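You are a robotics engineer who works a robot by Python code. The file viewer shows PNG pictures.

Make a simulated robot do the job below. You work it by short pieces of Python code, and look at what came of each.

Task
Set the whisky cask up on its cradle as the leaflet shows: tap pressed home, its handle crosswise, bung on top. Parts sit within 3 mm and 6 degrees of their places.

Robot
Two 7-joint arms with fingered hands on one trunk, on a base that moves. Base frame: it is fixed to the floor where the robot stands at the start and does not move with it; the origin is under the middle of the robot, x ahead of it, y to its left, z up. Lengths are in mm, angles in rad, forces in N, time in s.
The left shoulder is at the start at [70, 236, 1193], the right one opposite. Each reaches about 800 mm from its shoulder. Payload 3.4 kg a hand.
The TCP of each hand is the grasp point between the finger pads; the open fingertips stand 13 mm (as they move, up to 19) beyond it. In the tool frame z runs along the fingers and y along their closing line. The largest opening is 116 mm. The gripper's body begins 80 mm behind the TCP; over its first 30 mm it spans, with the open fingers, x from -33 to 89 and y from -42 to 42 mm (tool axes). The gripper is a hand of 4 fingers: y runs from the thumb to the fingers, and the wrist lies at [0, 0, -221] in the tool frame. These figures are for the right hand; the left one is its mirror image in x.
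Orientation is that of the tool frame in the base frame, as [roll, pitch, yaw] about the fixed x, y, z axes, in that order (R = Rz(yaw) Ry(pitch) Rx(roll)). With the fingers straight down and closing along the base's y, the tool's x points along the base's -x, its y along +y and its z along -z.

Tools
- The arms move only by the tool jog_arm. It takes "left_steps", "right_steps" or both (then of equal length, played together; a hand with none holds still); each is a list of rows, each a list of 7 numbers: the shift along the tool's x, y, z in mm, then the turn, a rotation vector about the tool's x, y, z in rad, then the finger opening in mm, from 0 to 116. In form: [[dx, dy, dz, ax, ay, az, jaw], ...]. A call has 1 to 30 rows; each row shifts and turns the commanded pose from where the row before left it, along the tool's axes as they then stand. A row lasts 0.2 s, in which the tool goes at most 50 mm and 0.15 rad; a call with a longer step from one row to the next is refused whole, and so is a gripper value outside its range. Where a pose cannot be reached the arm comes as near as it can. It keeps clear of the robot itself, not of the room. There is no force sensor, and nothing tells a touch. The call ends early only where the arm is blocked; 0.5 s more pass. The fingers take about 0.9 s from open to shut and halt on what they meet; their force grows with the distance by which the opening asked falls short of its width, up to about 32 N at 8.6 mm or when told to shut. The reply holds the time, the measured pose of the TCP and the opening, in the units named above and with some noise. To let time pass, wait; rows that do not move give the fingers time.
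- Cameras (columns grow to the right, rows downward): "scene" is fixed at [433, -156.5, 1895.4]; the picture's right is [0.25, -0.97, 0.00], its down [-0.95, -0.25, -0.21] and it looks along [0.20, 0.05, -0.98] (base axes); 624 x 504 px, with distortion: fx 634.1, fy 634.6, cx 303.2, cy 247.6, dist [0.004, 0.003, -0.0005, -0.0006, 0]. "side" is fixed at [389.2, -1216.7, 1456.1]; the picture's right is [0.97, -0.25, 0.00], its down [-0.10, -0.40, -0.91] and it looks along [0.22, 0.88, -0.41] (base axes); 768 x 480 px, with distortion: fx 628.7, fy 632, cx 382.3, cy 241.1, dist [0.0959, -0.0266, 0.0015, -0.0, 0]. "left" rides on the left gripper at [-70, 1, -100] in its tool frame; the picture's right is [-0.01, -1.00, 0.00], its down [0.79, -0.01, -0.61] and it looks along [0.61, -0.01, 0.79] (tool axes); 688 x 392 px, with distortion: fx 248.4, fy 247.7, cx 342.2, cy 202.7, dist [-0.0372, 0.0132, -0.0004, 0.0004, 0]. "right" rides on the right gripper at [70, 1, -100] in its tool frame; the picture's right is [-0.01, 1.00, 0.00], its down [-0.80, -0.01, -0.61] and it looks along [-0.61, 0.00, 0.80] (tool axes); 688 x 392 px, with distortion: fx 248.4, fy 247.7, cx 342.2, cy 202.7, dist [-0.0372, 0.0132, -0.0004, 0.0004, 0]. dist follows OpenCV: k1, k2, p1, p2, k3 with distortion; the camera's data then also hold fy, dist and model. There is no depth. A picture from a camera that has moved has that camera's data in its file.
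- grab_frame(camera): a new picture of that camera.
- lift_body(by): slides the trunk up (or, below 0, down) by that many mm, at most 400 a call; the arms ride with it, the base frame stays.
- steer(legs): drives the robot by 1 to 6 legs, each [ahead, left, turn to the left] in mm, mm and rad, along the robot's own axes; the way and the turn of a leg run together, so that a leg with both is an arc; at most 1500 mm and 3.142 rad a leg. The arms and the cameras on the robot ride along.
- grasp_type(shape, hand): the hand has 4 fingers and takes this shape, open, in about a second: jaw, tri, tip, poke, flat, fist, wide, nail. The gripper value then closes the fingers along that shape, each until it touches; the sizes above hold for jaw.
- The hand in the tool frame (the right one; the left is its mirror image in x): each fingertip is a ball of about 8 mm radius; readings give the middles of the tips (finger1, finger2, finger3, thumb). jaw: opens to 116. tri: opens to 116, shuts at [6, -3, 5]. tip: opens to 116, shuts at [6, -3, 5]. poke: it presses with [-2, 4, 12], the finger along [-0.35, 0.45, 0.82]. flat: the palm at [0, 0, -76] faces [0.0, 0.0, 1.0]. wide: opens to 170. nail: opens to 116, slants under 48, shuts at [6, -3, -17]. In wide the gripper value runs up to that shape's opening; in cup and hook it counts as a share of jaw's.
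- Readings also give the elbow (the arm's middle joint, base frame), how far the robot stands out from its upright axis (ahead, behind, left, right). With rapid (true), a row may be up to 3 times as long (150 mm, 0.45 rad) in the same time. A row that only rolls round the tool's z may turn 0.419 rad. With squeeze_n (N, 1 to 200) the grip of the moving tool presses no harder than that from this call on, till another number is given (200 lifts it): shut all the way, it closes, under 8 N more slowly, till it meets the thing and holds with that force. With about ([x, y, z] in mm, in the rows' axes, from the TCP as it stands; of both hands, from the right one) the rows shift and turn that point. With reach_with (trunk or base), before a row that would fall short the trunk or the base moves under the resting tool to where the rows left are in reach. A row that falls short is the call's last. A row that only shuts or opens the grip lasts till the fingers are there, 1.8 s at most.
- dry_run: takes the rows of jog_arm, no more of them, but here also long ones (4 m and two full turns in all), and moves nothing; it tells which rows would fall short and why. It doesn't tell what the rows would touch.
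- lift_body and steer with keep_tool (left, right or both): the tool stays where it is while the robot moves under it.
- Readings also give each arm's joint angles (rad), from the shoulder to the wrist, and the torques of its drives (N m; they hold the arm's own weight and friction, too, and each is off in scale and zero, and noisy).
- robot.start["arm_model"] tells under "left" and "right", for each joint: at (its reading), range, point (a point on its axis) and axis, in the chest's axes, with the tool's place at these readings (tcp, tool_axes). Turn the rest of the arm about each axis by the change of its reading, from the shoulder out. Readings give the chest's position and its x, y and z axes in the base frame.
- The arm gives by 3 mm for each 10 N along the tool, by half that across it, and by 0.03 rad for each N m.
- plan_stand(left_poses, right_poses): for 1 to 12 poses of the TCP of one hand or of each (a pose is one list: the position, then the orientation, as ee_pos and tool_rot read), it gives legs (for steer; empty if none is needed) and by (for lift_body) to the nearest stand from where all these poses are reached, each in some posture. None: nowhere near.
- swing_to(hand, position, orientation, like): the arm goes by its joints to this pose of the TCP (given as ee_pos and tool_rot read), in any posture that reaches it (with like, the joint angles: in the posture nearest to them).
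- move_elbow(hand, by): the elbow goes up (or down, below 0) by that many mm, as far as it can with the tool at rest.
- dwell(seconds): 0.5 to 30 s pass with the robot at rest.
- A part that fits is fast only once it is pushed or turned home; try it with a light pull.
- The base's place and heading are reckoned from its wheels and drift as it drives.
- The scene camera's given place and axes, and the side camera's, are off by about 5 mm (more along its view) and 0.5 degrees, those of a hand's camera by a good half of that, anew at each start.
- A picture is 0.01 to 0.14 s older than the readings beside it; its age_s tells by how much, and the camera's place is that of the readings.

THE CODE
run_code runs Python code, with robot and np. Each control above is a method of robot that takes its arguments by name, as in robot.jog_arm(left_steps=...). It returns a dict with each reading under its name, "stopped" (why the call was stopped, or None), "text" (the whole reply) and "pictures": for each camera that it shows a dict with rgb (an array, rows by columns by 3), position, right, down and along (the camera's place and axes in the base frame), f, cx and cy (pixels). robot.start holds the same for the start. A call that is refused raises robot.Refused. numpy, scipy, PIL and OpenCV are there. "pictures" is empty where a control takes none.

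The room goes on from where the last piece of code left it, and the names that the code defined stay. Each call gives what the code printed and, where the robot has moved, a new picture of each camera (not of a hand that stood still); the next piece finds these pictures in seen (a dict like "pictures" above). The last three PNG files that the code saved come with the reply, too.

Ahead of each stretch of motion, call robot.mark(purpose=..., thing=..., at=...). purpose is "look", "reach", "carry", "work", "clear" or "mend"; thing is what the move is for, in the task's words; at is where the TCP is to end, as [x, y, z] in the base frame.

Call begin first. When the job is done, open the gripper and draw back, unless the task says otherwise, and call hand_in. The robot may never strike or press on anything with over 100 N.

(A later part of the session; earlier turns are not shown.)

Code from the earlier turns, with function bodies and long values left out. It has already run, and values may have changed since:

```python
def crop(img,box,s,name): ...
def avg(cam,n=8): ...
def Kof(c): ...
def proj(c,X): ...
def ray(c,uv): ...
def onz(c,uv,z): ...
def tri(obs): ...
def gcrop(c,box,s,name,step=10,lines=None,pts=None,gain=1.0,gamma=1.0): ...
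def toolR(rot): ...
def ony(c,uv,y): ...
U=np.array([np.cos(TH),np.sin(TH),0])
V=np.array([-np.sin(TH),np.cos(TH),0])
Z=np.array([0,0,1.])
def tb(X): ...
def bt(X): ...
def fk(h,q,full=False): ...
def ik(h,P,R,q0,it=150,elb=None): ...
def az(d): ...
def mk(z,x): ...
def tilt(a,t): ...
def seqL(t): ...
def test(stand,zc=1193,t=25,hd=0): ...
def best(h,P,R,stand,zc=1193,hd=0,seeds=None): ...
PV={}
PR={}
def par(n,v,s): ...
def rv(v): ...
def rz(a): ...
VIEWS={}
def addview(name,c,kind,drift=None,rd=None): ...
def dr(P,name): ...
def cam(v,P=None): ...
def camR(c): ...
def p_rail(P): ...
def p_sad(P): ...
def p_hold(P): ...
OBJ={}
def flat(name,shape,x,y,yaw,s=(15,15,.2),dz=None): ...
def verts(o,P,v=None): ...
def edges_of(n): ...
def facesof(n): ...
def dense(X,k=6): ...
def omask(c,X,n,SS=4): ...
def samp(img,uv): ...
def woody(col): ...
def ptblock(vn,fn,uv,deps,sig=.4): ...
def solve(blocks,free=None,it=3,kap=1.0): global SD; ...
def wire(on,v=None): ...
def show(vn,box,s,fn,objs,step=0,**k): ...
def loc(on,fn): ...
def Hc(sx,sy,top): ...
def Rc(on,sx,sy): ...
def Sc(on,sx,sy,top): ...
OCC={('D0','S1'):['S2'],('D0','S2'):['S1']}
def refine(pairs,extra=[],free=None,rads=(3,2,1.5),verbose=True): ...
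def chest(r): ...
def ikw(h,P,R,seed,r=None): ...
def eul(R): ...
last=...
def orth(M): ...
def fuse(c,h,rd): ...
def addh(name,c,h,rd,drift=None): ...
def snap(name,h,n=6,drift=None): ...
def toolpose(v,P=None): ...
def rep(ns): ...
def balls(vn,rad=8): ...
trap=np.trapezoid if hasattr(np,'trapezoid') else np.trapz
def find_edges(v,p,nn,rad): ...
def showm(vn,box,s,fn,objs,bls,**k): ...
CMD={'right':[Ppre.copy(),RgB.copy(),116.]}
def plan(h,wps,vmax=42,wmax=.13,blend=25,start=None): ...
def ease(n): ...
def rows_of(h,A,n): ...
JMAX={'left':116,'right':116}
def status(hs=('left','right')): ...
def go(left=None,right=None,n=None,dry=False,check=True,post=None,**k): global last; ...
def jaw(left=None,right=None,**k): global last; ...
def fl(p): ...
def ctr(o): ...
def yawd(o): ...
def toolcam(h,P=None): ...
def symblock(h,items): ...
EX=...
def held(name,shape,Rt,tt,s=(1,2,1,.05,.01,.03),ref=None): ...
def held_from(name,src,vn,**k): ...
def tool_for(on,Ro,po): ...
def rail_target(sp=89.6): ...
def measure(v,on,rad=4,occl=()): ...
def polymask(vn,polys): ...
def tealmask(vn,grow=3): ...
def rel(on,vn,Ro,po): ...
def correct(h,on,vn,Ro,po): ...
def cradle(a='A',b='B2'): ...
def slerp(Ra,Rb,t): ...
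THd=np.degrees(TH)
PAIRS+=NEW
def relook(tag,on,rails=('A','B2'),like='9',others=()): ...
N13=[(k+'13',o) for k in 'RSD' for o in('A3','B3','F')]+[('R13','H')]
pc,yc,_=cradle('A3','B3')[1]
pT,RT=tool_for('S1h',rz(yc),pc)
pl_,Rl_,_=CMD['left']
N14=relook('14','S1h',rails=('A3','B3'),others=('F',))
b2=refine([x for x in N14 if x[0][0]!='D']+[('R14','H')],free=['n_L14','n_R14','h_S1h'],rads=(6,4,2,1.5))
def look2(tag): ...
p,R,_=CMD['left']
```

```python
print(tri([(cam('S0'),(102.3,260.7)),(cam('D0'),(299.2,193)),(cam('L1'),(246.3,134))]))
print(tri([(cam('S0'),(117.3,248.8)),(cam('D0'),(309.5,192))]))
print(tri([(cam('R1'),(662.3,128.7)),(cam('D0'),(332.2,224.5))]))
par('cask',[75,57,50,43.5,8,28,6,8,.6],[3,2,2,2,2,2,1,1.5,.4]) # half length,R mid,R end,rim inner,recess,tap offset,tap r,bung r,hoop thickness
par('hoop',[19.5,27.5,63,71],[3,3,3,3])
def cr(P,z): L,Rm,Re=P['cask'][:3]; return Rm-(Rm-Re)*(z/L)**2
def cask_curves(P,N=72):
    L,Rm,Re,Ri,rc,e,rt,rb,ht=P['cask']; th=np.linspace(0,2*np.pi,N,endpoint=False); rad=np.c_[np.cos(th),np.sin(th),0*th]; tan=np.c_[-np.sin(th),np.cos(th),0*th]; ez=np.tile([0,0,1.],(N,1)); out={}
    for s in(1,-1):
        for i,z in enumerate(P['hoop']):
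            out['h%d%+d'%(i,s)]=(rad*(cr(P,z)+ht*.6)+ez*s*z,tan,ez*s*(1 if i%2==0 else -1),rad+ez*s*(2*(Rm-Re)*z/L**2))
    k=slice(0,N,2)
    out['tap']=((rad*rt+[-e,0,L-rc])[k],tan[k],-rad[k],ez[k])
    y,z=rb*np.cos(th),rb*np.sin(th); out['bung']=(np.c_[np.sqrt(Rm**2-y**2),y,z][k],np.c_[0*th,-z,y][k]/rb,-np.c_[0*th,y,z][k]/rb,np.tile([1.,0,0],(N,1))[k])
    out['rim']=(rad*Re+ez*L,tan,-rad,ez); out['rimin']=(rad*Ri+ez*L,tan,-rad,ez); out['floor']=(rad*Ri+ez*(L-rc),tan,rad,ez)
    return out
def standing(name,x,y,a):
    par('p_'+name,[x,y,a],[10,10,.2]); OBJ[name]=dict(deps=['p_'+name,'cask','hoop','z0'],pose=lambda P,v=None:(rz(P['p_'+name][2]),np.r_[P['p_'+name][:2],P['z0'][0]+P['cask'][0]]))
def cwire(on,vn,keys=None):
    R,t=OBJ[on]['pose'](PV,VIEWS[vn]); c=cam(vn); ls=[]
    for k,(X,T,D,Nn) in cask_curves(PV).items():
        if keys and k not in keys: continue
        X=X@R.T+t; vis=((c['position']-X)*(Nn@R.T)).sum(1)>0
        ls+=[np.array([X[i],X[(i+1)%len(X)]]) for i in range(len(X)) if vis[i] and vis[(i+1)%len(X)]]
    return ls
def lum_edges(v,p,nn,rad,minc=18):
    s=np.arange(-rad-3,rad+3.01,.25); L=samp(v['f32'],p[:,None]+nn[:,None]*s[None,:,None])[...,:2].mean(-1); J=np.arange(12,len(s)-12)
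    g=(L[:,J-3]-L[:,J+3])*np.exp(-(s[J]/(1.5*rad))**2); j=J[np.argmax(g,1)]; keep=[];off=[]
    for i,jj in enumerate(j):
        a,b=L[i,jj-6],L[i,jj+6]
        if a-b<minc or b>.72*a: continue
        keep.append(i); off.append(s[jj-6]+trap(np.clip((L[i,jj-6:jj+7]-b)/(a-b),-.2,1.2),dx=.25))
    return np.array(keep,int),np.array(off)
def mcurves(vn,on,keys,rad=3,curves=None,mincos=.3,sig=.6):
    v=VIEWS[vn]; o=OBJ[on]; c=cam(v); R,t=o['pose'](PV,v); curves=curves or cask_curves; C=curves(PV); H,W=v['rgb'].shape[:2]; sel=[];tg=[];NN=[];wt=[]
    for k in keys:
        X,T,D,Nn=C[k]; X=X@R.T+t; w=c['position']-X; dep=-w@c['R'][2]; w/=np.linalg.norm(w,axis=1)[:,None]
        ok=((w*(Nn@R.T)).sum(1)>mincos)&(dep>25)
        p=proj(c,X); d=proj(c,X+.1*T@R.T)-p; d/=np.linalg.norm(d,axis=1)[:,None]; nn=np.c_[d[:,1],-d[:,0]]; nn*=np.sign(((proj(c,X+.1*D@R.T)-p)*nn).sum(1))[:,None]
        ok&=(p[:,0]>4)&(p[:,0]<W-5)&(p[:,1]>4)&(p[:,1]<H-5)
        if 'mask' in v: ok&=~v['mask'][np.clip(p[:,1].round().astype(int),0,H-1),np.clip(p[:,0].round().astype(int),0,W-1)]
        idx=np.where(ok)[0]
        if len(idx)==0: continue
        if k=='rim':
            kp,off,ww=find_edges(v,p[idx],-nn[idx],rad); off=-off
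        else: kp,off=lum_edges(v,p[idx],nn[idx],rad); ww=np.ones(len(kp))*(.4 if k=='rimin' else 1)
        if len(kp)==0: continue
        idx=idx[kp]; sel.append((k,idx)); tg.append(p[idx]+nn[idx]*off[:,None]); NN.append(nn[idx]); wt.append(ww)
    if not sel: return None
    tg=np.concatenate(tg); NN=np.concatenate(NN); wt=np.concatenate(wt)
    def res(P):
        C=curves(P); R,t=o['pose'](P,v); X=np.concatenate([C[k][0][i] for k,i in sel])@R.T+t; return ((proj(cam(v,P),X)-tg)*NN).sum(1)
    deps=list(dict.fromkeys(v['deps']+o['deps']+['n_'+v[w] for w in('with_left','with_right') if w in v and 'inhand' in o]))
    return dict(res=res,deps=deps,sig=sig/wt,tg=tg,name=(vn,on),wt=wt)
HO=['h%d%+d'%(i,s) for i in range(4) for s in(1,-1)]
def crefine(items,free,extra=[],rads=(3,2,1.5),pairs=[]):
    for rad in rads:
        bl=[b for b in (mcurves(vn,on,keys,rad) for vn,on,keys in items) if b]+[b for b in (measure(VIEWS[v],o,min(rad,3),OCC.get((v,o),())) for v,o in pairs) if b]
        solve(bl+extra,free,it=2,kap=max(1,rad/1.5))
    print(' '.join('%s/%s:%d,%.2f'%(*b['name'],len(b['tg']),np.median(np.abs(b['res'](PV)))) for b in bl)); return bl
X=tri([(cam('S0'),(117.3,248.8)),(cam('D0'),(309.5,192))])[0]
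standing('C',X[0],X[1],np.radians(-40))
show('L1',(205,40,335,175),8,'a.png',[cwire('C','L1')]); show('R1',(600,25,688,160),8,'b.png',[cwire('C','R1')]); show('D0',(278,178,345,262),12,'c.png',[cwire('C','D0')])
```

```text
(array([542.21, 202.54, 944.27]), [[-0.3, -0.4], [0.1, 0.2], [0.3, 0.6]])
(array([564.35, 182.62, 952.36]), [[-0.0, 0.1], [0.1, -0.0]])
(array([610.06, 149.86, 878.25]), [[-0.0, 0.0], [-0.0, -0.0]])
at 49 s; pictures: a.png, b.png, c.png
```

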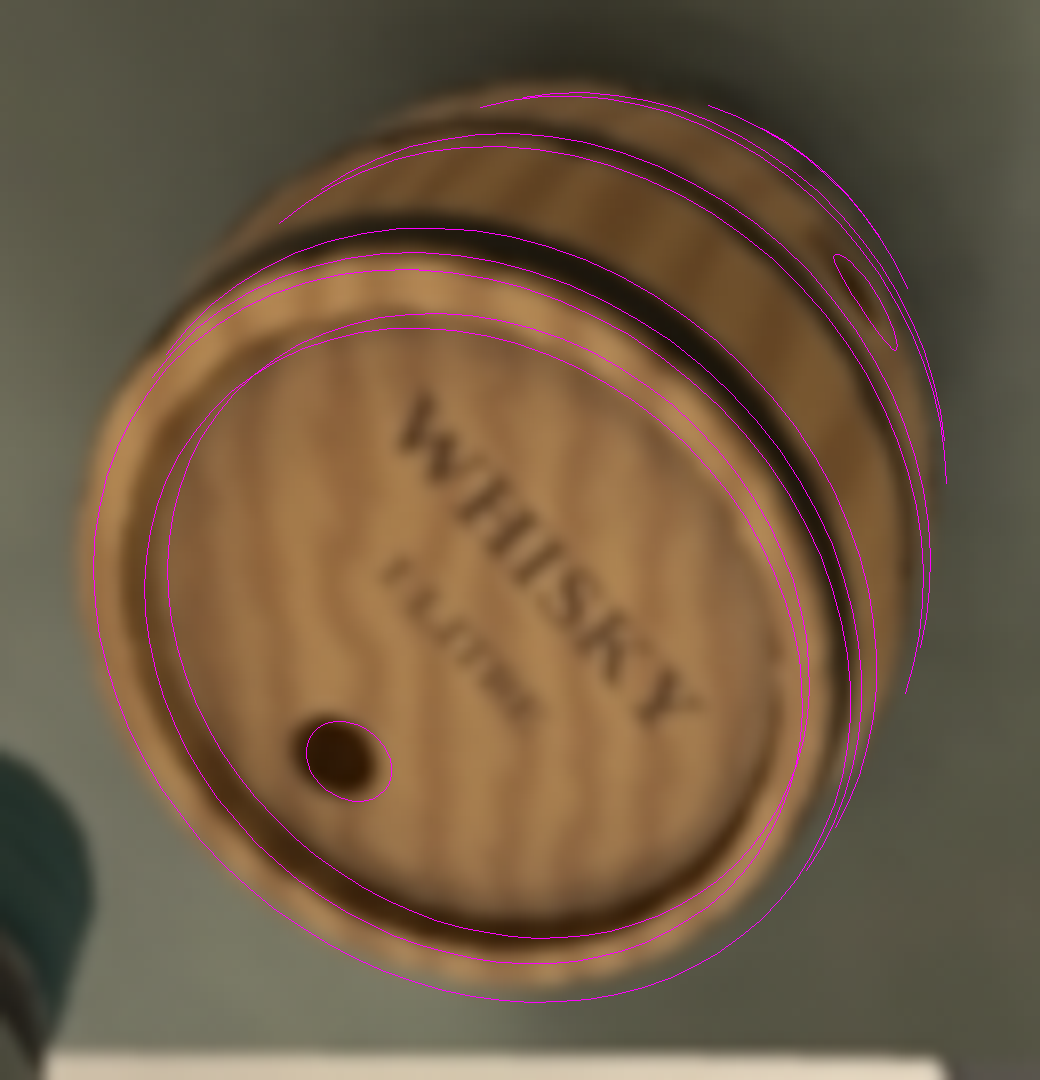

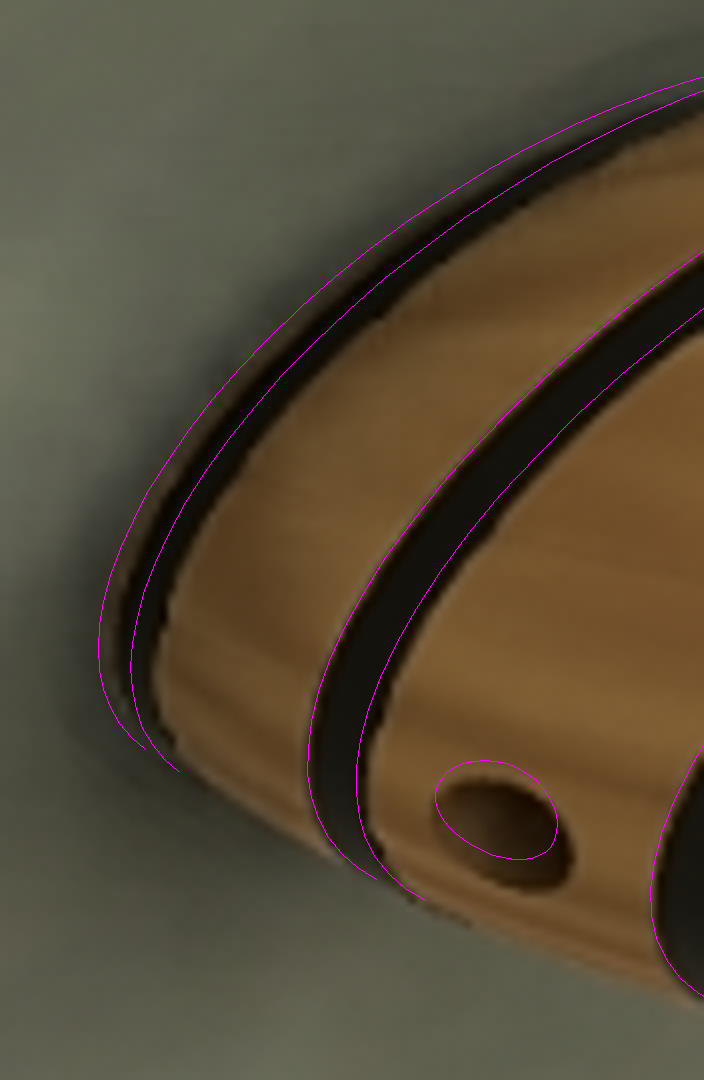

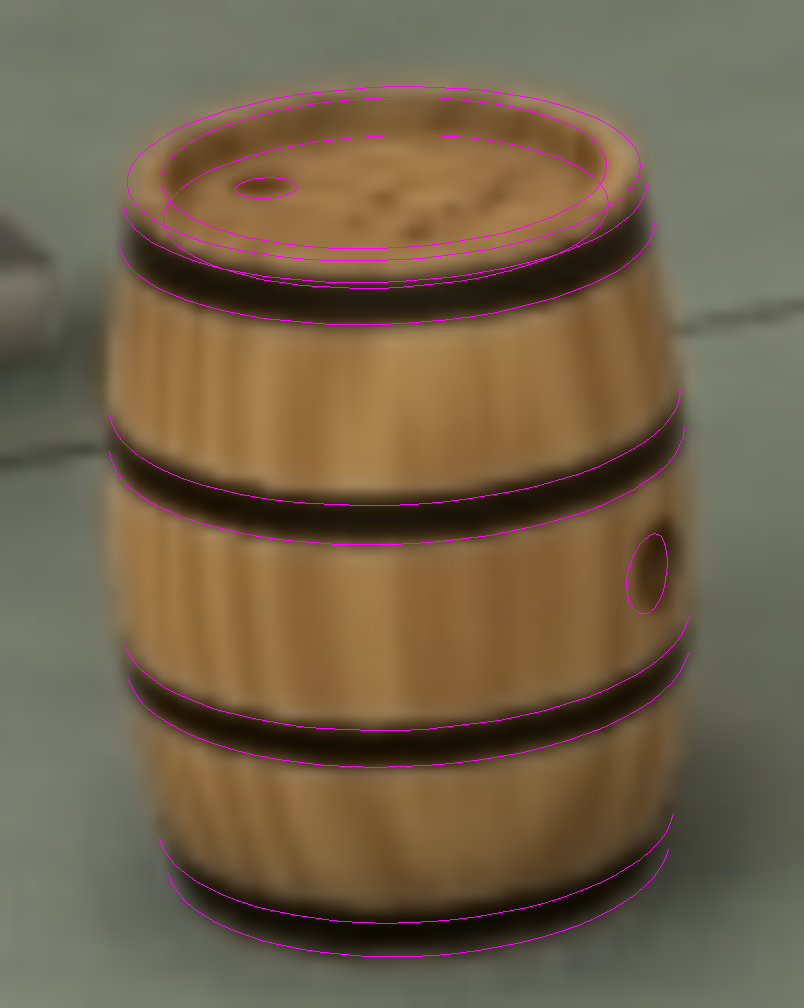

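```python
PV['hoop']=np.array([19.5,29,62,71.5]); PV['p_C'][2]=np.radians(-37)
HV=[h for h in HO if h!='h3-1']
CI=[('S0','C',HV+['tap','rim']),('D0','C',HV+['bung','rim']),('R1','C',HV+['bung']),('L1','C',HV+['tap','rim']),('R6','C',['h2-1','h1-1']),('R0','C',HV)]
polymask('R0',[[(470,170),(596,170),(596,300),(470,300)]])
b3=crefine([c for c in CI if c[0]!='L1'],['p_C','cask','hoop'],rads=(3,2,1.5)); rep(['p_C','cask','hoop'])
b3=crefine(CI,None,EX,rads=(3,2,1.5),pairs=PAIRS); rep(['p_C','cask','hoop','c_left','c_right','n_L1','n_L3','n_L4','z0'])
showm('L1',(205,40,335,175),8,'a.png',[cwire('C','L1')],b3); showm('R1',(600,25,688,160),8,'b.png',[cwire('C','R1')],b3); showm('S0',(78,210,175,300),11,'c.png',[cwire('C','S0')],b3)
```

```text
S0/C:155,0.14 D0/C:275,0.18 R1/C:89,0.10 R6/C:16,0.22 R0/C:65,0.12
p_C [564.3126, 185.0077, -0.6385] [0.099, 0.165, 0.005]
cask [75.0839, 57.822, 48.6473, 43.5, 8.3431, 28.0332, 6.0707, 9.5655, 0.5067] [0.112, 0.163, 0.159, 2.0, 0.837, 0.259, 0.156, 0.127, 0.241]
hoop [18.9299, 28.8416, 60.848, 70.6978] [0.122, 0.108, 0.104, 0.156]
S0/C:154,0.13 D0/C:275,0.19 R1/C:90,0.10 L1/C:130,0.11 R6/C:16,0.09 R0/C:65,0.09 S0/A:81,0.15 S0/B:83,0.10 S0/H:110,0.28 S0/S1:80,0.07 S0/S2:76,0.09 D0/A:75,0.10 D0/B:83,0.05 D0/H:99,0.12 D0/S1:45,0.17 D0/S2:42,0.14 R0/B:74,0.10 R0/H:84,0.13 R1/A:78,0.11 R1/B:94,0.10 R1/H:168,0.18 L1/A:100,0.22 L1/H:106,0.18 R1/S1:87,0.19 R2/B:143,0.24 R2/H:100,0.14 R3/B:230,0.15 R3/H:74,0.10 L3/S1:172,0.10 L3/S2:224,0.20 R4/B:254,0.13 L4/S1:321,0.19 L4/S2:373,0.13 R6/A:145,0.08 R6/H:56,0.14 R6/Bh:289,0.13 S6/Bh:42,0.14 D6/Bh:42,0.09 S6/A:81,0.18 R7/A:181,0.07 R7/Bh:285,0.15 R8/A:151,0.06 R8/B2:281,0.14 L9/A:15,0.28 L9/B2:183,0.22 L9/S2h:331,0.14 R9/A:81,0.14 R9/B2:127,0.11 R9/S2h:30,0.37 S9/A:46,0.21 S9/B2:105,0.15 S9/S2h:18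,0.11 D9/A:61,0.12 D9/B2:71,0.15 D9/S2h:17,0.14 R9/H:72,0.15 R9/S1:129,0.18
p_C [564.5518, 185.6558, -0.6489] [0.321, 0.332, 0.004]
cask [74.9252, 57.9197, 48.8528, 43.5, 8.672, 27.9276, 5.8975, 9.5307, 0.4585] [0.196, 0.165, 0.146, 2.0, 0.604, 0.271, 0.097, 0.127, 0.224]
hoop [19.0427, 29.0283, 60.9932, 71.0474] [0.126, 0.135, 0.137, 0.187]
c_left [0.3563, 0.3021, -0.114, -0.0152, -0.0008, 0.0002] [0.173, 0.444, 0.636, 0.001, 0.001, 0.001]
c_right [-2.6482, 2.1356, 4.389, -0.0026, 0.0014, 0.0032] [0.141, 0.443, 0.536, 0.001, 0.001, 0.001]
n_L1 [0.1056, -0.4033, 0.0527, -0.0008, -0.0004, -0.0001] [0.35, 0.309, 0.359, 0.001, 0.001, 0.001]
n_L3 [0.0859, 0.5041, -0.2764, -0.0, -0.0003, 0.0002] [0.281, 0.29, 0.301, 0.001, 0.001, 0.001]
n_L4 [-0.2527, -0.7728, 0.1288, -0.0001, 0.0012, 0.0003] [0.286, 0.295, 0.268, 0.001, 0.001, 0.001]
z0 [802.8203] [0.647]
at 49 s; pictures: a.png, b.png, c.png
```

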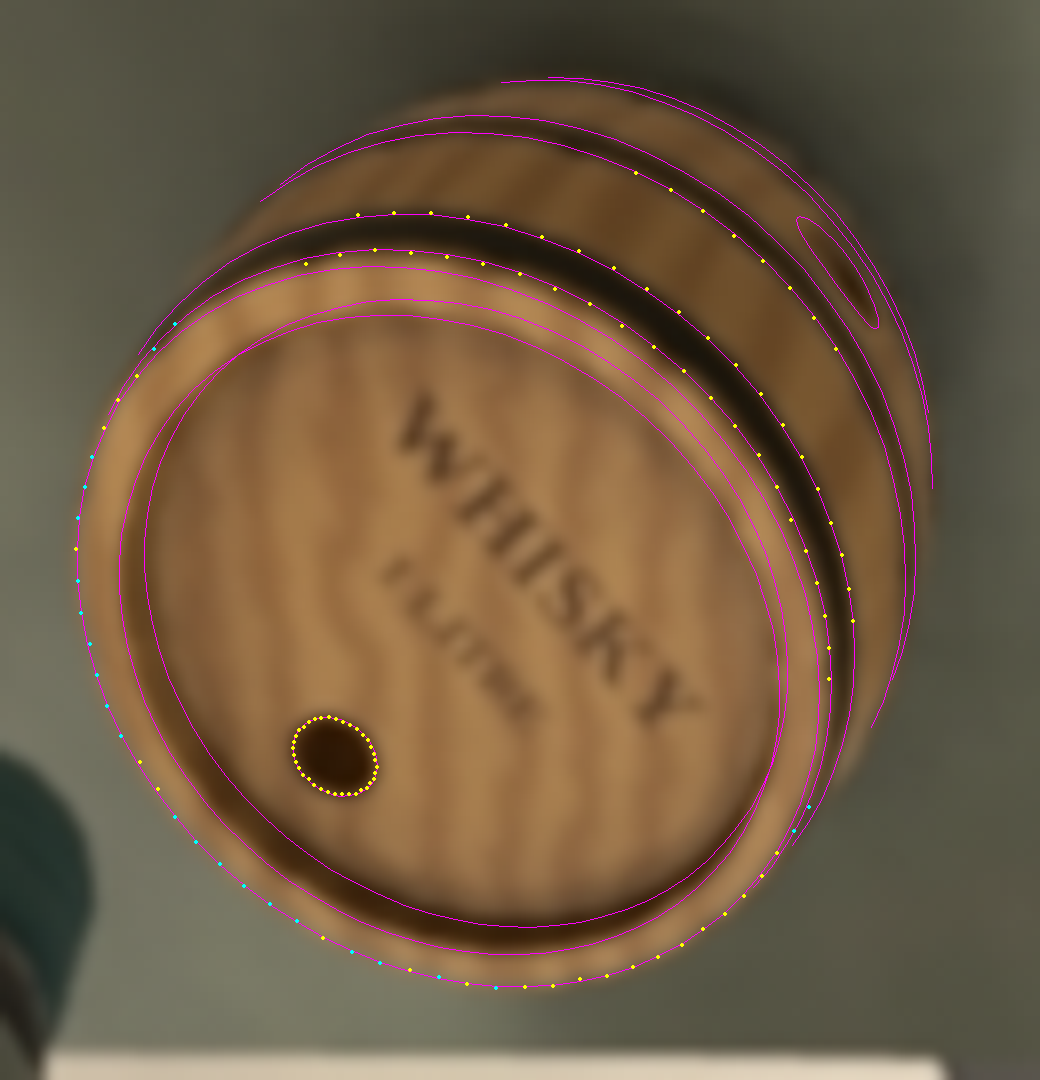

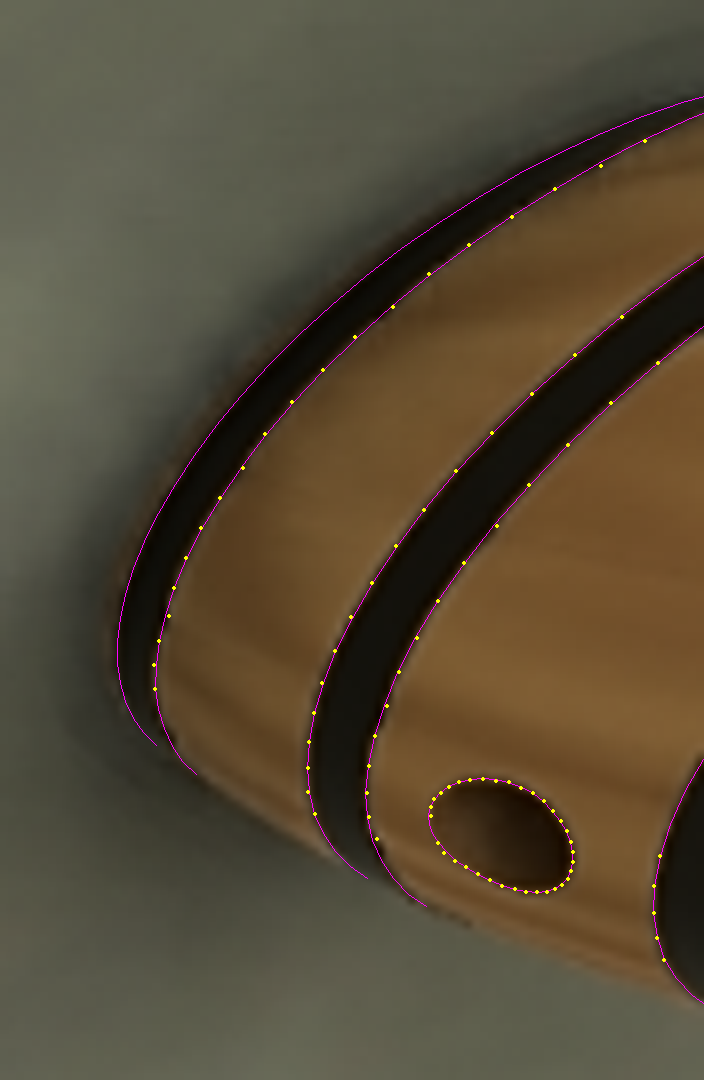

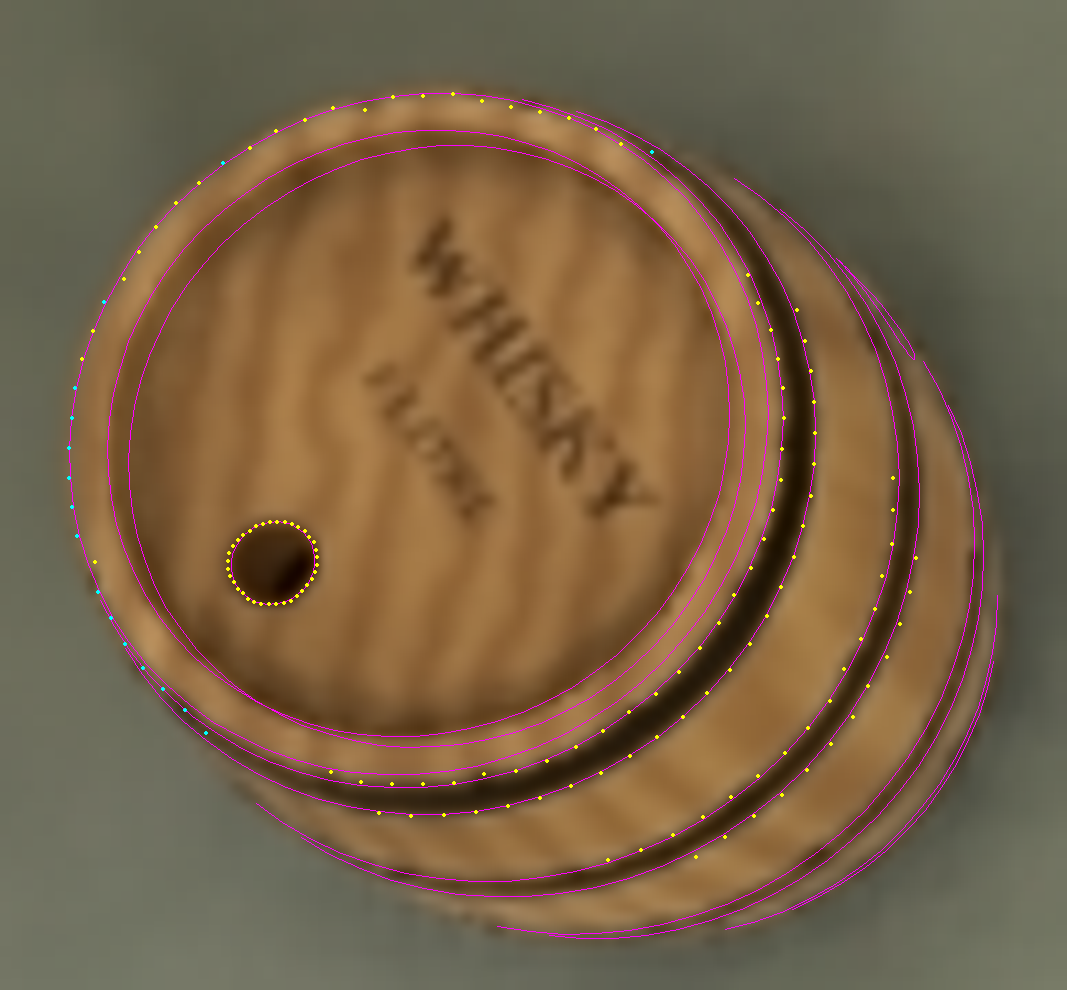

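```python
def backx(h,uv,x):
    c=toolcam(h); d=ray(c,uv); return c['position']+d*((x-c['position'][0])/d[:,0])[:,None]
print('open116',backx('right',[(190,357),(160,212),(187,163)],19))
print('open40',backx('right',[(190,360),(185,205),(255,165)],19))
print('shut',backx('right',[(192,362),(218,197),(297,165)],19))
def finger(op):
    # base, knuckle, distal, tip (y,z) against opening
    k=np.array([[6,27,-81,39,-36,19,-11,11,5],[40,27,-81,47,-39,35,-11,28,5],[116,27,-81,56,-42,63,-11,66,5],[170,27,-81,65,-52,86,-27,93,-14]],float)
    return np.array([np.interp(op,k[:,0],k[:,i]) for i in range(1,9)]).reshape(4,2)
def sdf_cask(X):
    r=np.hypot(X[:,0],X[:,1]); z=np.abs(X[:,2]); zc=np.minimum(z,75); dr_=(r-(58-9*(zc/75)**2))*np.cos(np.arctan(18*zc/75**2)); dz=z-75
    return np.where((dr_>0)&(dz>0),np.hypot(dr_,dz),np.maximum(dr_,dz))
def grasp_in_cask(t,a0,r0):
    t=np.radians(t); z=np.array([-np.cos(t),0,-np.sin(t)]); return mk(z,[0,0,-1.]),np.array([r0,0,a0])
def contacts(t,a0,r0):
    R,p=grasp_in_cask(t,a0,r0); out=[]
    for x in(19,-19):
        for op in np.arange(170,60,-1.):
            F=finger(op); s=np.linspace(0,3,61); yz=np.c_[np.interp(s,range(4),F[:,0]),np.interp(s,range(4),F[:,1])]; rad=np.interp(s,range(4),[12.5,10.5,9,8])
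            X=np.c_[np.full(61,x),yz]@R.T+p; d=sdf_cask(X)-rad
            if d.min()<0: i=d.argmin(); out.append('x%+d op %d link %.1f ax %.0f ang %.0f prox %.1f'%(x,op,s[i],X[i,2],np.degrees(np.arctan2(X[i,0],X[i,1])),d[:18].min())); break
    pal=sdf_cask(np.array([[x,0,-76] for x in range(-33,34,3)])@R.T+p).min()
    return out,round(pal,1)
for t in(0,15,25,35):
    for a0,r0 in((5,6),(5,12),(12,8),(12,14)): print(t,a0,r0,contacts(t,a0,r0))
Rc0,pc0=OBJ['C']['pose'](PV); ccr=cradle('A3','B3'); pcr=(ccr[0][0]+ccr[1][0])/2; ycr=(PV['p_A3'][2]+PV['p_B3'][2])/2
Rc1=mk(-rz(ycr)[:,0],Z); pc1=pcr+[0,0,103.4]
for t in(15,25):
    Rg,pg=grasp_in_cask(t,8,10); q=last['right_joint angles']
    for n_,R_,p_ in(('grasp',Rc0,pc0),('lift',Rc0,pc0+[0,0,90]),('place',Rc1,pc1)):
        q,ep,er,mg,pt=ikw('right',p_+R_@pg,R_@Rg,q); c,C=chest(last); print(t,n_,q,round(ep,1),round(mg,2),'elb',tb(c+C@pt[3]).round(),'wr',tb(c+C@pt[5]).round())
```

```text
open116 [[ 19.   -28.28 -81.09]
 [ 19.   -56.88 -41.24]
 [ 19.   -64.08 -10.23]]
open40 [[ 19.   -28.05 -81.56]
 [ 19.   -50.83 -37.88]
 [ 19.   -35.72 -12.7 ]]
shut [[ 19.   -27.56 -81.87]
 [ 19.   -41.96 -33.79]
 [ 19.   -19.2  -13.13]]
0 5 6 (['x+19 op 118 link 2.0 ax -14 ang 163 prox 6.5', 'x-19 op 117 link 2.1 ax 24 ang 165 prox 6.9'], np.float64(24.0))
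0 5 12 (['x+19 op 115 link 2.5 ax -14 ang 166 prox 10.5', 'x-19 op 114 link 2.5 ax 24 ang 167 prox 10.9'], np.float64(30.0))
0 12 8 (['x+19 op 118 link 2.1 ax -7 ang 165 prox 7.8', 'x-19 op 115 link 2.2 ax 31 ang 166 prox 8.6'], np.float64(26.0))
0 12 14 (['x+19 op 115 link 2.6 ax -7 ang 167 prox 11.8', 'x-19 op 112 link 2.7 ax 31 ang 168 prox 12.8'], np.float64(32.0))
15 5 6 (['x+19 op 116 link 2.2 ax -12 ang 165 prox 8.2', 'x-19 op 120 link 1.8 ax 28 ang 163 prox 4.0'], np.float64(17.7))
15 5 12 (['x+19 op 113 link 2.8 ax -14 ang 166 prox 12.5', 'x-19 op 117 link 2.1 ax 26 ang 166 prox 7.6'], np.float64(23.6))
15 12 8 (['x+19 op 116 link 2.4 ax -5 ang 165 prox 9.8', 'x-19 op 117 link 1.9 ax 34 ang 165 prox 5.6'], np.float64(20.9))
15 12 14 (['x+19 op 112 link 3.0 ax -7 ang 167 prox 14.0', 'x-19 op 114 link 2.4 ax 32 ang 168 prox 9.4'], np.float64(26.8))
25 5 6 (['x+19 op 115 link 2.4 ax -10 ang 164 prox 8.4', 'x-19 op 123 link 1.6 ax 33 ang 162 prox 1.5'], np.float64(9.9))
25 5 12 (['x+19 op 111 link 3.0 ax -14 ang 166 prox 12.6', 'x-19 op 119 link 1.9 ax 29 ang 163 prox 4.6'], np.float64(15.8))
25 12 8 (['x+19 op 114 link 2.6 ax -5 ang 165 prox 10.1', 'x-19 op 119 link 1.8 ax 37 ang 164 prox 3.0'], np.float64(13.3))
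25 12 14 (['x+19 op 111 link 3.0 ax -7 ang 165 prox 14.4', 'x-19 op 116 link 2.1 ax 33 ang 167 prox 6.3'], np.float64(19.2))
35 5 6 (['x+19 op 113 link 2.6 ax -9 ang 164 prox 7.6', 'x-19 op 141 link 0.5 ax 57 ang 133 prox -0.1'], np.float64(0.7))
35 5 12 (['x+19 op 109 link 3.0 ax -13 ang 163 prox 11.8', 'x-19 op 121 link 1.7 ax 34 ang 162 prox 1.1'], np.float64(6.2))
35 12 8 (['x+19 op 112 link 2.8 ax -5 ang 165 prox 9.4', 'x-19 op 122 link 1.6 ax 43 ang 163 prox -0.2'], np.float64(6.2))
35 12 14 (['x+19 op 109 link 3.0 ax -6 ang 162 prox 13.8', 'x-19 op 118 link 1.8 ax 38 ang 164 prox 3.0'], np.float64(11.1))
15 grasp [ 0.96 -0.17 -1.35  0.64 -0.82  1.31 -0.24] 0.0 0.23 elb [ 522. -351. 1047.] wr [ 729. -153.  943.]
15 lift [ 1.1  -0.01 -1.38  1.02 -0.74  1.19  0.  ] 0.0 0.4 elb [ 548. -394. 1075.] wr [ 729. -153. 1033.]
15 place [ 1.69  0.36 -1.88  2.   -1.85  1.31  0.14] 0.0 0.51 elb [ 568. -494. 1218.] wr [ 577. -202. 1130.]
25 grasp [ 1.   -0.1  -1.38  0.85 -0.98  1.21 -0.05] 0.0 0.3 elb [ 532. -369. 1054.] wr [ 721. -142.  979.]
25 lift [ 1.17  0.01 -1.4   1.11 -0.9   1.16  0.16] 0.0 0.41 elb [ 556. -397. 1092.] wr [ 721. -142. 1069.]
25 place [ 1.73  0.32 -1.95  2.11 -2.05  1.33  0.33] 0.0 0.41 elb [ 570. -486. 1225.] wr [ 541. -202. 1117.]
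at 49 s; pictures: none, as the robot has not moved
```

```python
p,R,_=CMD['left']
Ppark=bt([620,215,1030]); RLp=mk(tilt(THd-25,15),az(THd+155))
robot.mark(purpose='clear',thing='second saddle',at=fl(Ppark))
go(left=[(p+[0,0,2.5],R,26)],n=3,squeeze_n=200)
p,R,_=CMD['left']
go(left=[(p+[0,0,110],R,28),(bt([602,-130,1025]),slerp(R,RLp,.25),60),(Ppark,RLp,116)],blend=25)
snap('R17','right'); tealmask('R17',2); snap('S17','scene'); snap('D17','side')
flat('N','sad',pc[0],pc[1],yc,s=(3,3,.03)); CR=('A3','B3','F','N')
def cr_pairs(vns):
    for vn in vns:
        for o in CR: OCC[(vn,o)]=[x for x in CR if x!=o]
    return [(vn,o) for vn in vns for o in CR]
N17=cr_pairs(['R17','S17','D17'])+[('R17','H')]
b2=refine(N17,free=['n_R17']+['p_'+o for o in CR],rads=(3,2,1.5)); rep(['n_R17']+['p_'+o for o in CR]); print(cradle('A3','B3'))
showm('R17',(240,180,420,330),7,'b.png',CR,b2,gamma=.6)
```

```text
t 50.2 stopped None
left pos [632.8 -31.9 834.4] tb [ 600.56 -201.95  834.4 ] dev [-2.81 -1.31  0.05] rot [-0.0061, -0.0016, -0.0007] grip 24.6 q [1.246, 0.541, -1.719, 1.951, -1.943, 1.044, -1.684] tq [11.13, -0.13, 5.71, 1.9, 0.14, -0.39, 0.09]
t 55.3 stopped None
left pos [ 537.1  376.1 1029.7] tb [ 618.83  216.73 1029.7 ] dev [-1.59  1.35 -0.3 ] rot [-0.0001, 0.0029, -0.0014] grip 116.1 q [1.463, 1.752, -1.299, 2.115, -1.449, 1.442, -1.646] tq [4.81, 0.9, 5.86, -0.48, 0.09, -0.28, 0.16]
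R17/A3:54,0.12 R17/B3:75,0.12 R17/F:82,0.16 R17/N:83,0.12 S17/A3:52,0.19 S17/B3:88,0.19 S17/F:70,0.14 S17/N:70,0.08 D17/A3:26,0.10 D17/B3:40,0.16 D17/F:31,0.13 D17/N:30,0.10 R17/H:71,0.12
n_R17 [-0.4186, -0.1474, -0.1031, -0.0002, -0.0003, -0.0001] [0.233, 0.259, 0.235, 0.001, 0.001, 0.001]
p_A3 [660.7579, 23.7914, 0.2712] [0.226, 0.209, 0.004]
p_B3 [685.5009, -63.0951, 0.2734] [0.181, 0.17, 0.003]
p_F [711.4806, -9.028, -1.2905] [0.145, 0.274, 0.002]
p_N [634.6582, -30.2052, -1.2883] [0.145, 0.237, 0.002]
[(array([711.7 ,  -8.88, 802.82]), np.float64(-1.2933618006334262), np.float64(90.25574093486118)), (array([634.55, -30.42, 802.82]), np.float64(-1.2933714503715268), np.float64(90.42604900118735))]
at 55 s; pictures: scene, left, side, b.png
```

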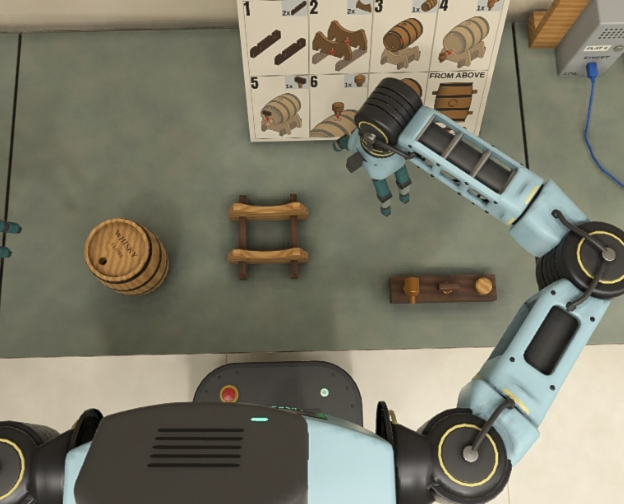

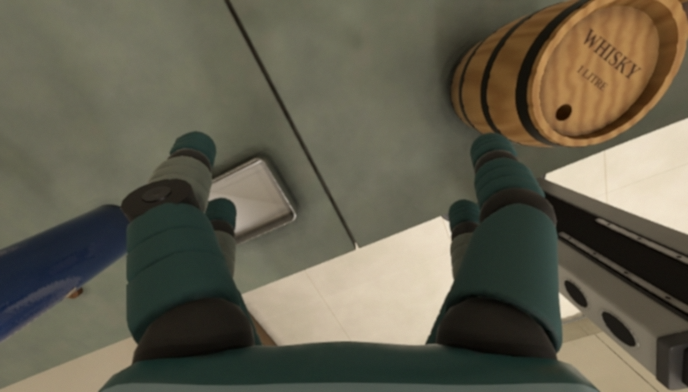

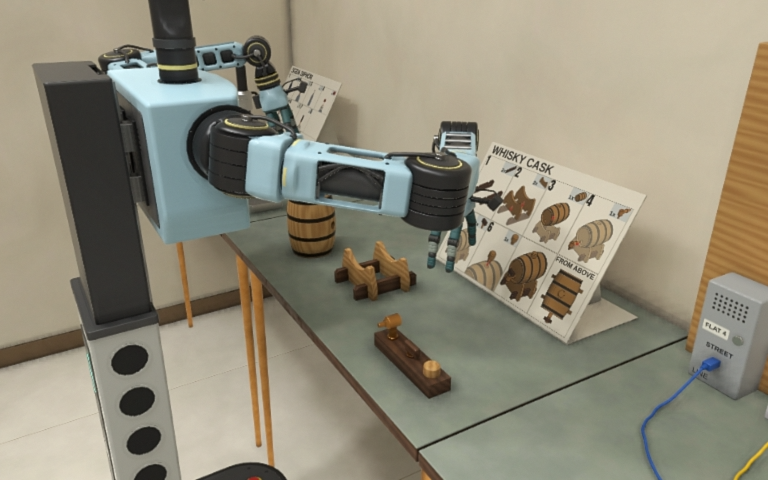

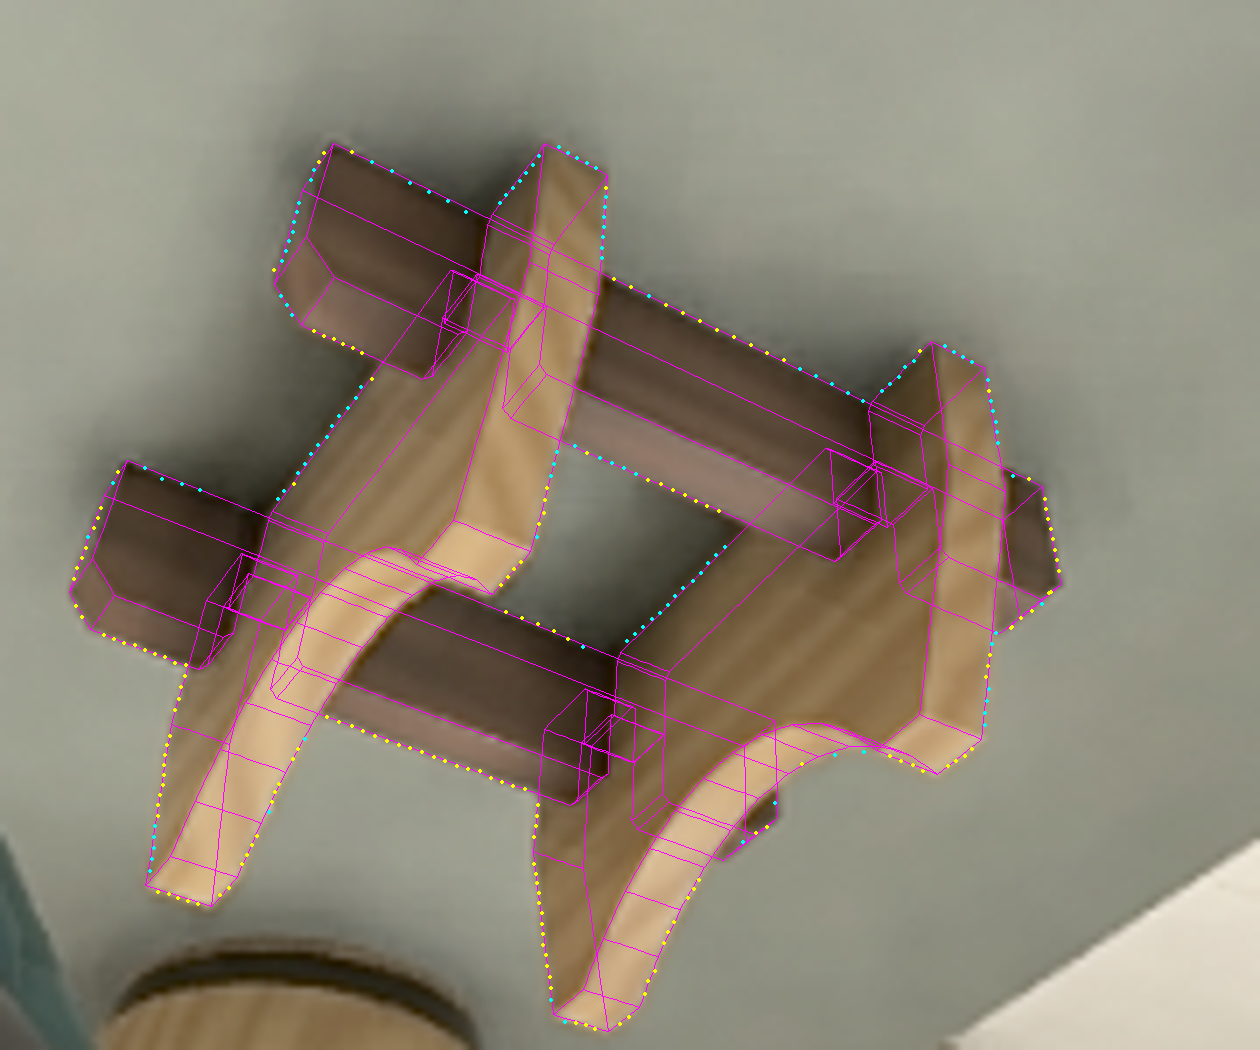

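```python
print('siphon',tb(onz(cam('D17'),[(249,180)],803)), tb(onz(cam('D0'),[(238,179),(262,178)],803)))
Rg,pg=grasp_in_cask(23,0,12); Rc0,pc0=OBJ['C']['pose'](PV); RG=Rc0@Rg; PG=pc0+Rc0@pg+np.array([.8,-.2,.5]); b_=Rc0[:,0]
JMAX['right']=170
p,R,_=CMD['right']
mv=dict(right=[(bt([690,-200,1010]),slerp(R,RG,.5),160),(PG+b_*28+[0,0,125],RG,160),(PG+b_*12+[0,0,50],RG,155),(PG,RG,145)])
robot.mark(purpose='reach',thing='cask',at=fl(PG))
last=robot.grasp_type(shape='wide',hand='right'); CMD['right'][2]=170; print(last['right_fingertips'],last['right_grip_width'])
go(**mv,blend=22)
print(last['right_fingertips'],tb(last['right_elbow']))
snap('R18','right'); tealmask('R18',2)
show('R18',(0,0,688,392),2,'a.png',[cwire('C','R18')],gamma=.7)
```

```text
siphon [631.71 605.65 803.  ] [[604.41 632.32 803.  ]
 [674.68 604.36 803.  ]]
[[18.6, 93.0, -12.5], [-19.0, 94.0, -12.9], [-19.1, -93.5, -12.0], [18.8, -92.8, -13.4]] 168.7
t 60.3 stopped None
right pos [573.1 179.3 879.1] tb [600.24  17.53 879.1 ] dev [-1.81  1.1   0.85] rot [0.0021, 0.0005, -0.0024] grip 146.0 q [0.932, -0.11, -1.26, 0.826, -1.079, 1.26, -0.07] tq [12.1, -5.03, 4.08, 3.42, 0.78, 0.02, -0.05]
[[19.2, 79.9, -5.2], [-18.4, 79.8, -4.4], [-19.4, -80.4, -5.6], [18.7, -79.4, -5.0]] [ 520.37 -368.25 1035.8 ]
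at 60 s; pictures: scene, right, side, a.png
```

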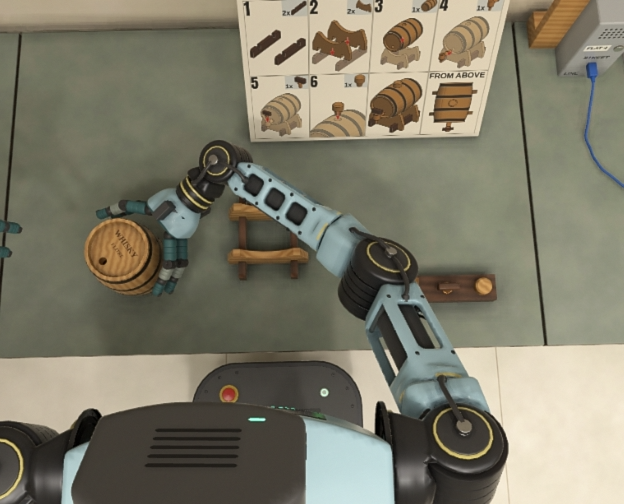

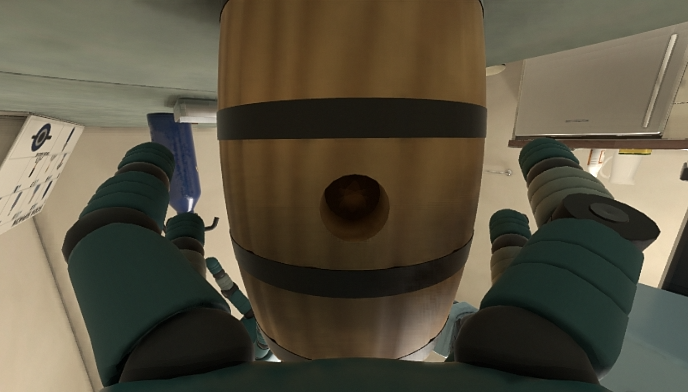

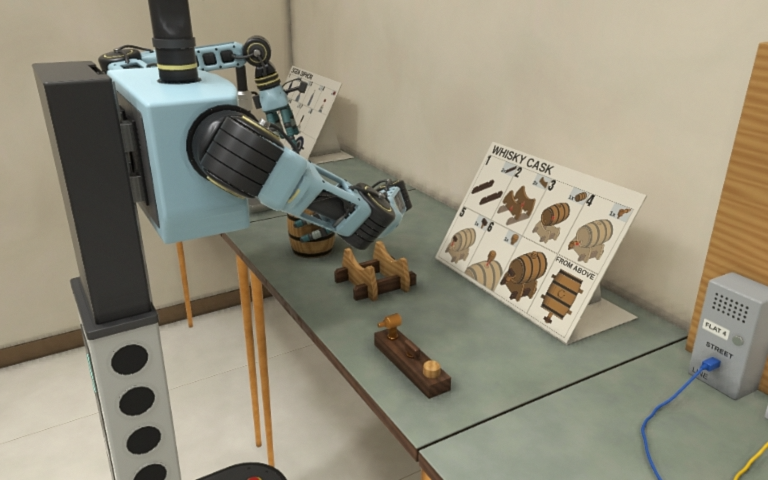

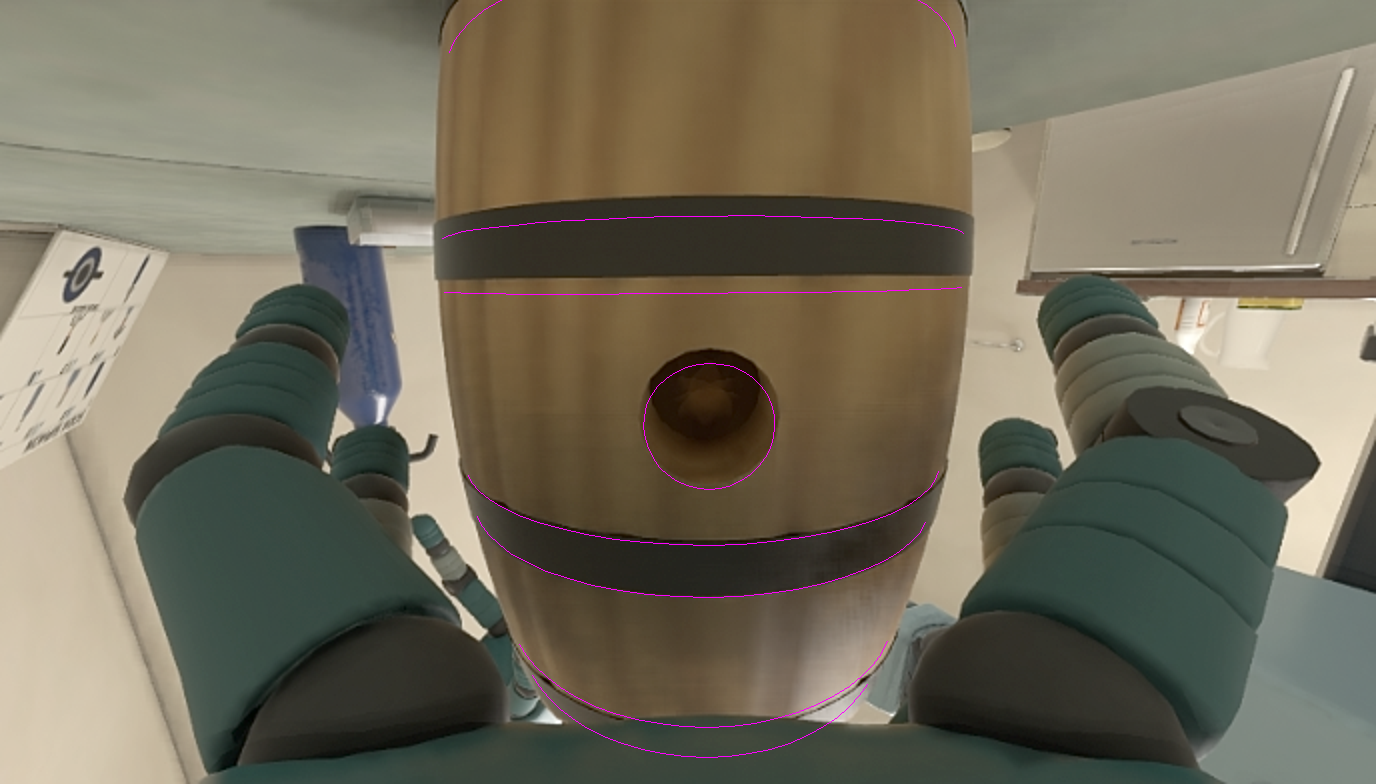

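```python
polymask('R18',[[(0,305),(258,305),(258,352),(450,352),(450,305),(688,305),(688,392),(0,392)]])
def cask_curves(P,N=120):
    L,Rm,Re,Ri,rc,e,rt,rb,ht=P['cask']; th=np.linspace(0,2*np.pi,N,endpoint=False); rad=np.c_[np.cos(th),np.sin(th),0*th]; tan=np.c_[-np.sin(th),np.cos(th),0*th]; ez=np.tile([0,0,1.],(N,1)); out={}
    for s in(1,-1):
        for i,z in enumerate(P['hoop']):
            out['h%d%+d'%(i,s)]=(rad*(cr(P,z)+ht*.6)+ez*s*z,tan,ez*s*(1 if i%2==0 else -1),rad+ez*s*(2*(Rm-Re)*z/L**2))
    k=slice(0,N,3)
    out['tap']=((rad*rt+[-e,0,L-rc])[k],tan[k],-rad[k],ez[k])
    y,z=rb*np.cos(th),rb*np.sin(th); out['bung']=(np.c_[np.sqrt(cr(P,z)**2-y**2),y,z][k],np.c_[0*th,-z,y][k]/rb,-np.c_[0*th,y,z][k]/rb,np.tile([1.,0,0],(N,1))[k])
    out['rim']=(rad*Re+ez*L,tan,-rad,ez); out['rimin']=(rad*Ri+ez*L,tan,-rad,ez); out['floor']=(rad*Ri+ez*(L-rc),tan,rad,ez)
    return out
def mcurves_(vn,on,keys,rad=3): return mcurves(vn,on,keys,rad,curves=cask_curves)
K18=['h0+1','h1+1','h0-1','h1-1','h2+1','h2-1','bung']
save=PR['n_R18']; PR['n_R18']=(np.zeros(6),np.array([3,3,3,.003,.003,.003]))
b3=crefine([('R18','C',K18)],['n_R18'],rads=(11,7,4,2)); rep(['n_R18']); print(Rc0.T@PV['n_R18'][:3])
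showm('R18',(190,0,520,392),3,'a.png',[cwire('C','R18')],b3,gamma=.7)
```

```text
R18/C:137,0.26
n_R18 [-1.9872, 1.6761, 2.1991, -0.0002, -0.0013, -0.0017] [0.074, 0.073, 0.069, 0.001, 0.002, 0.002]
[-2.6   0.13  2.2 ]
at 60 s; pictures: a.png
```

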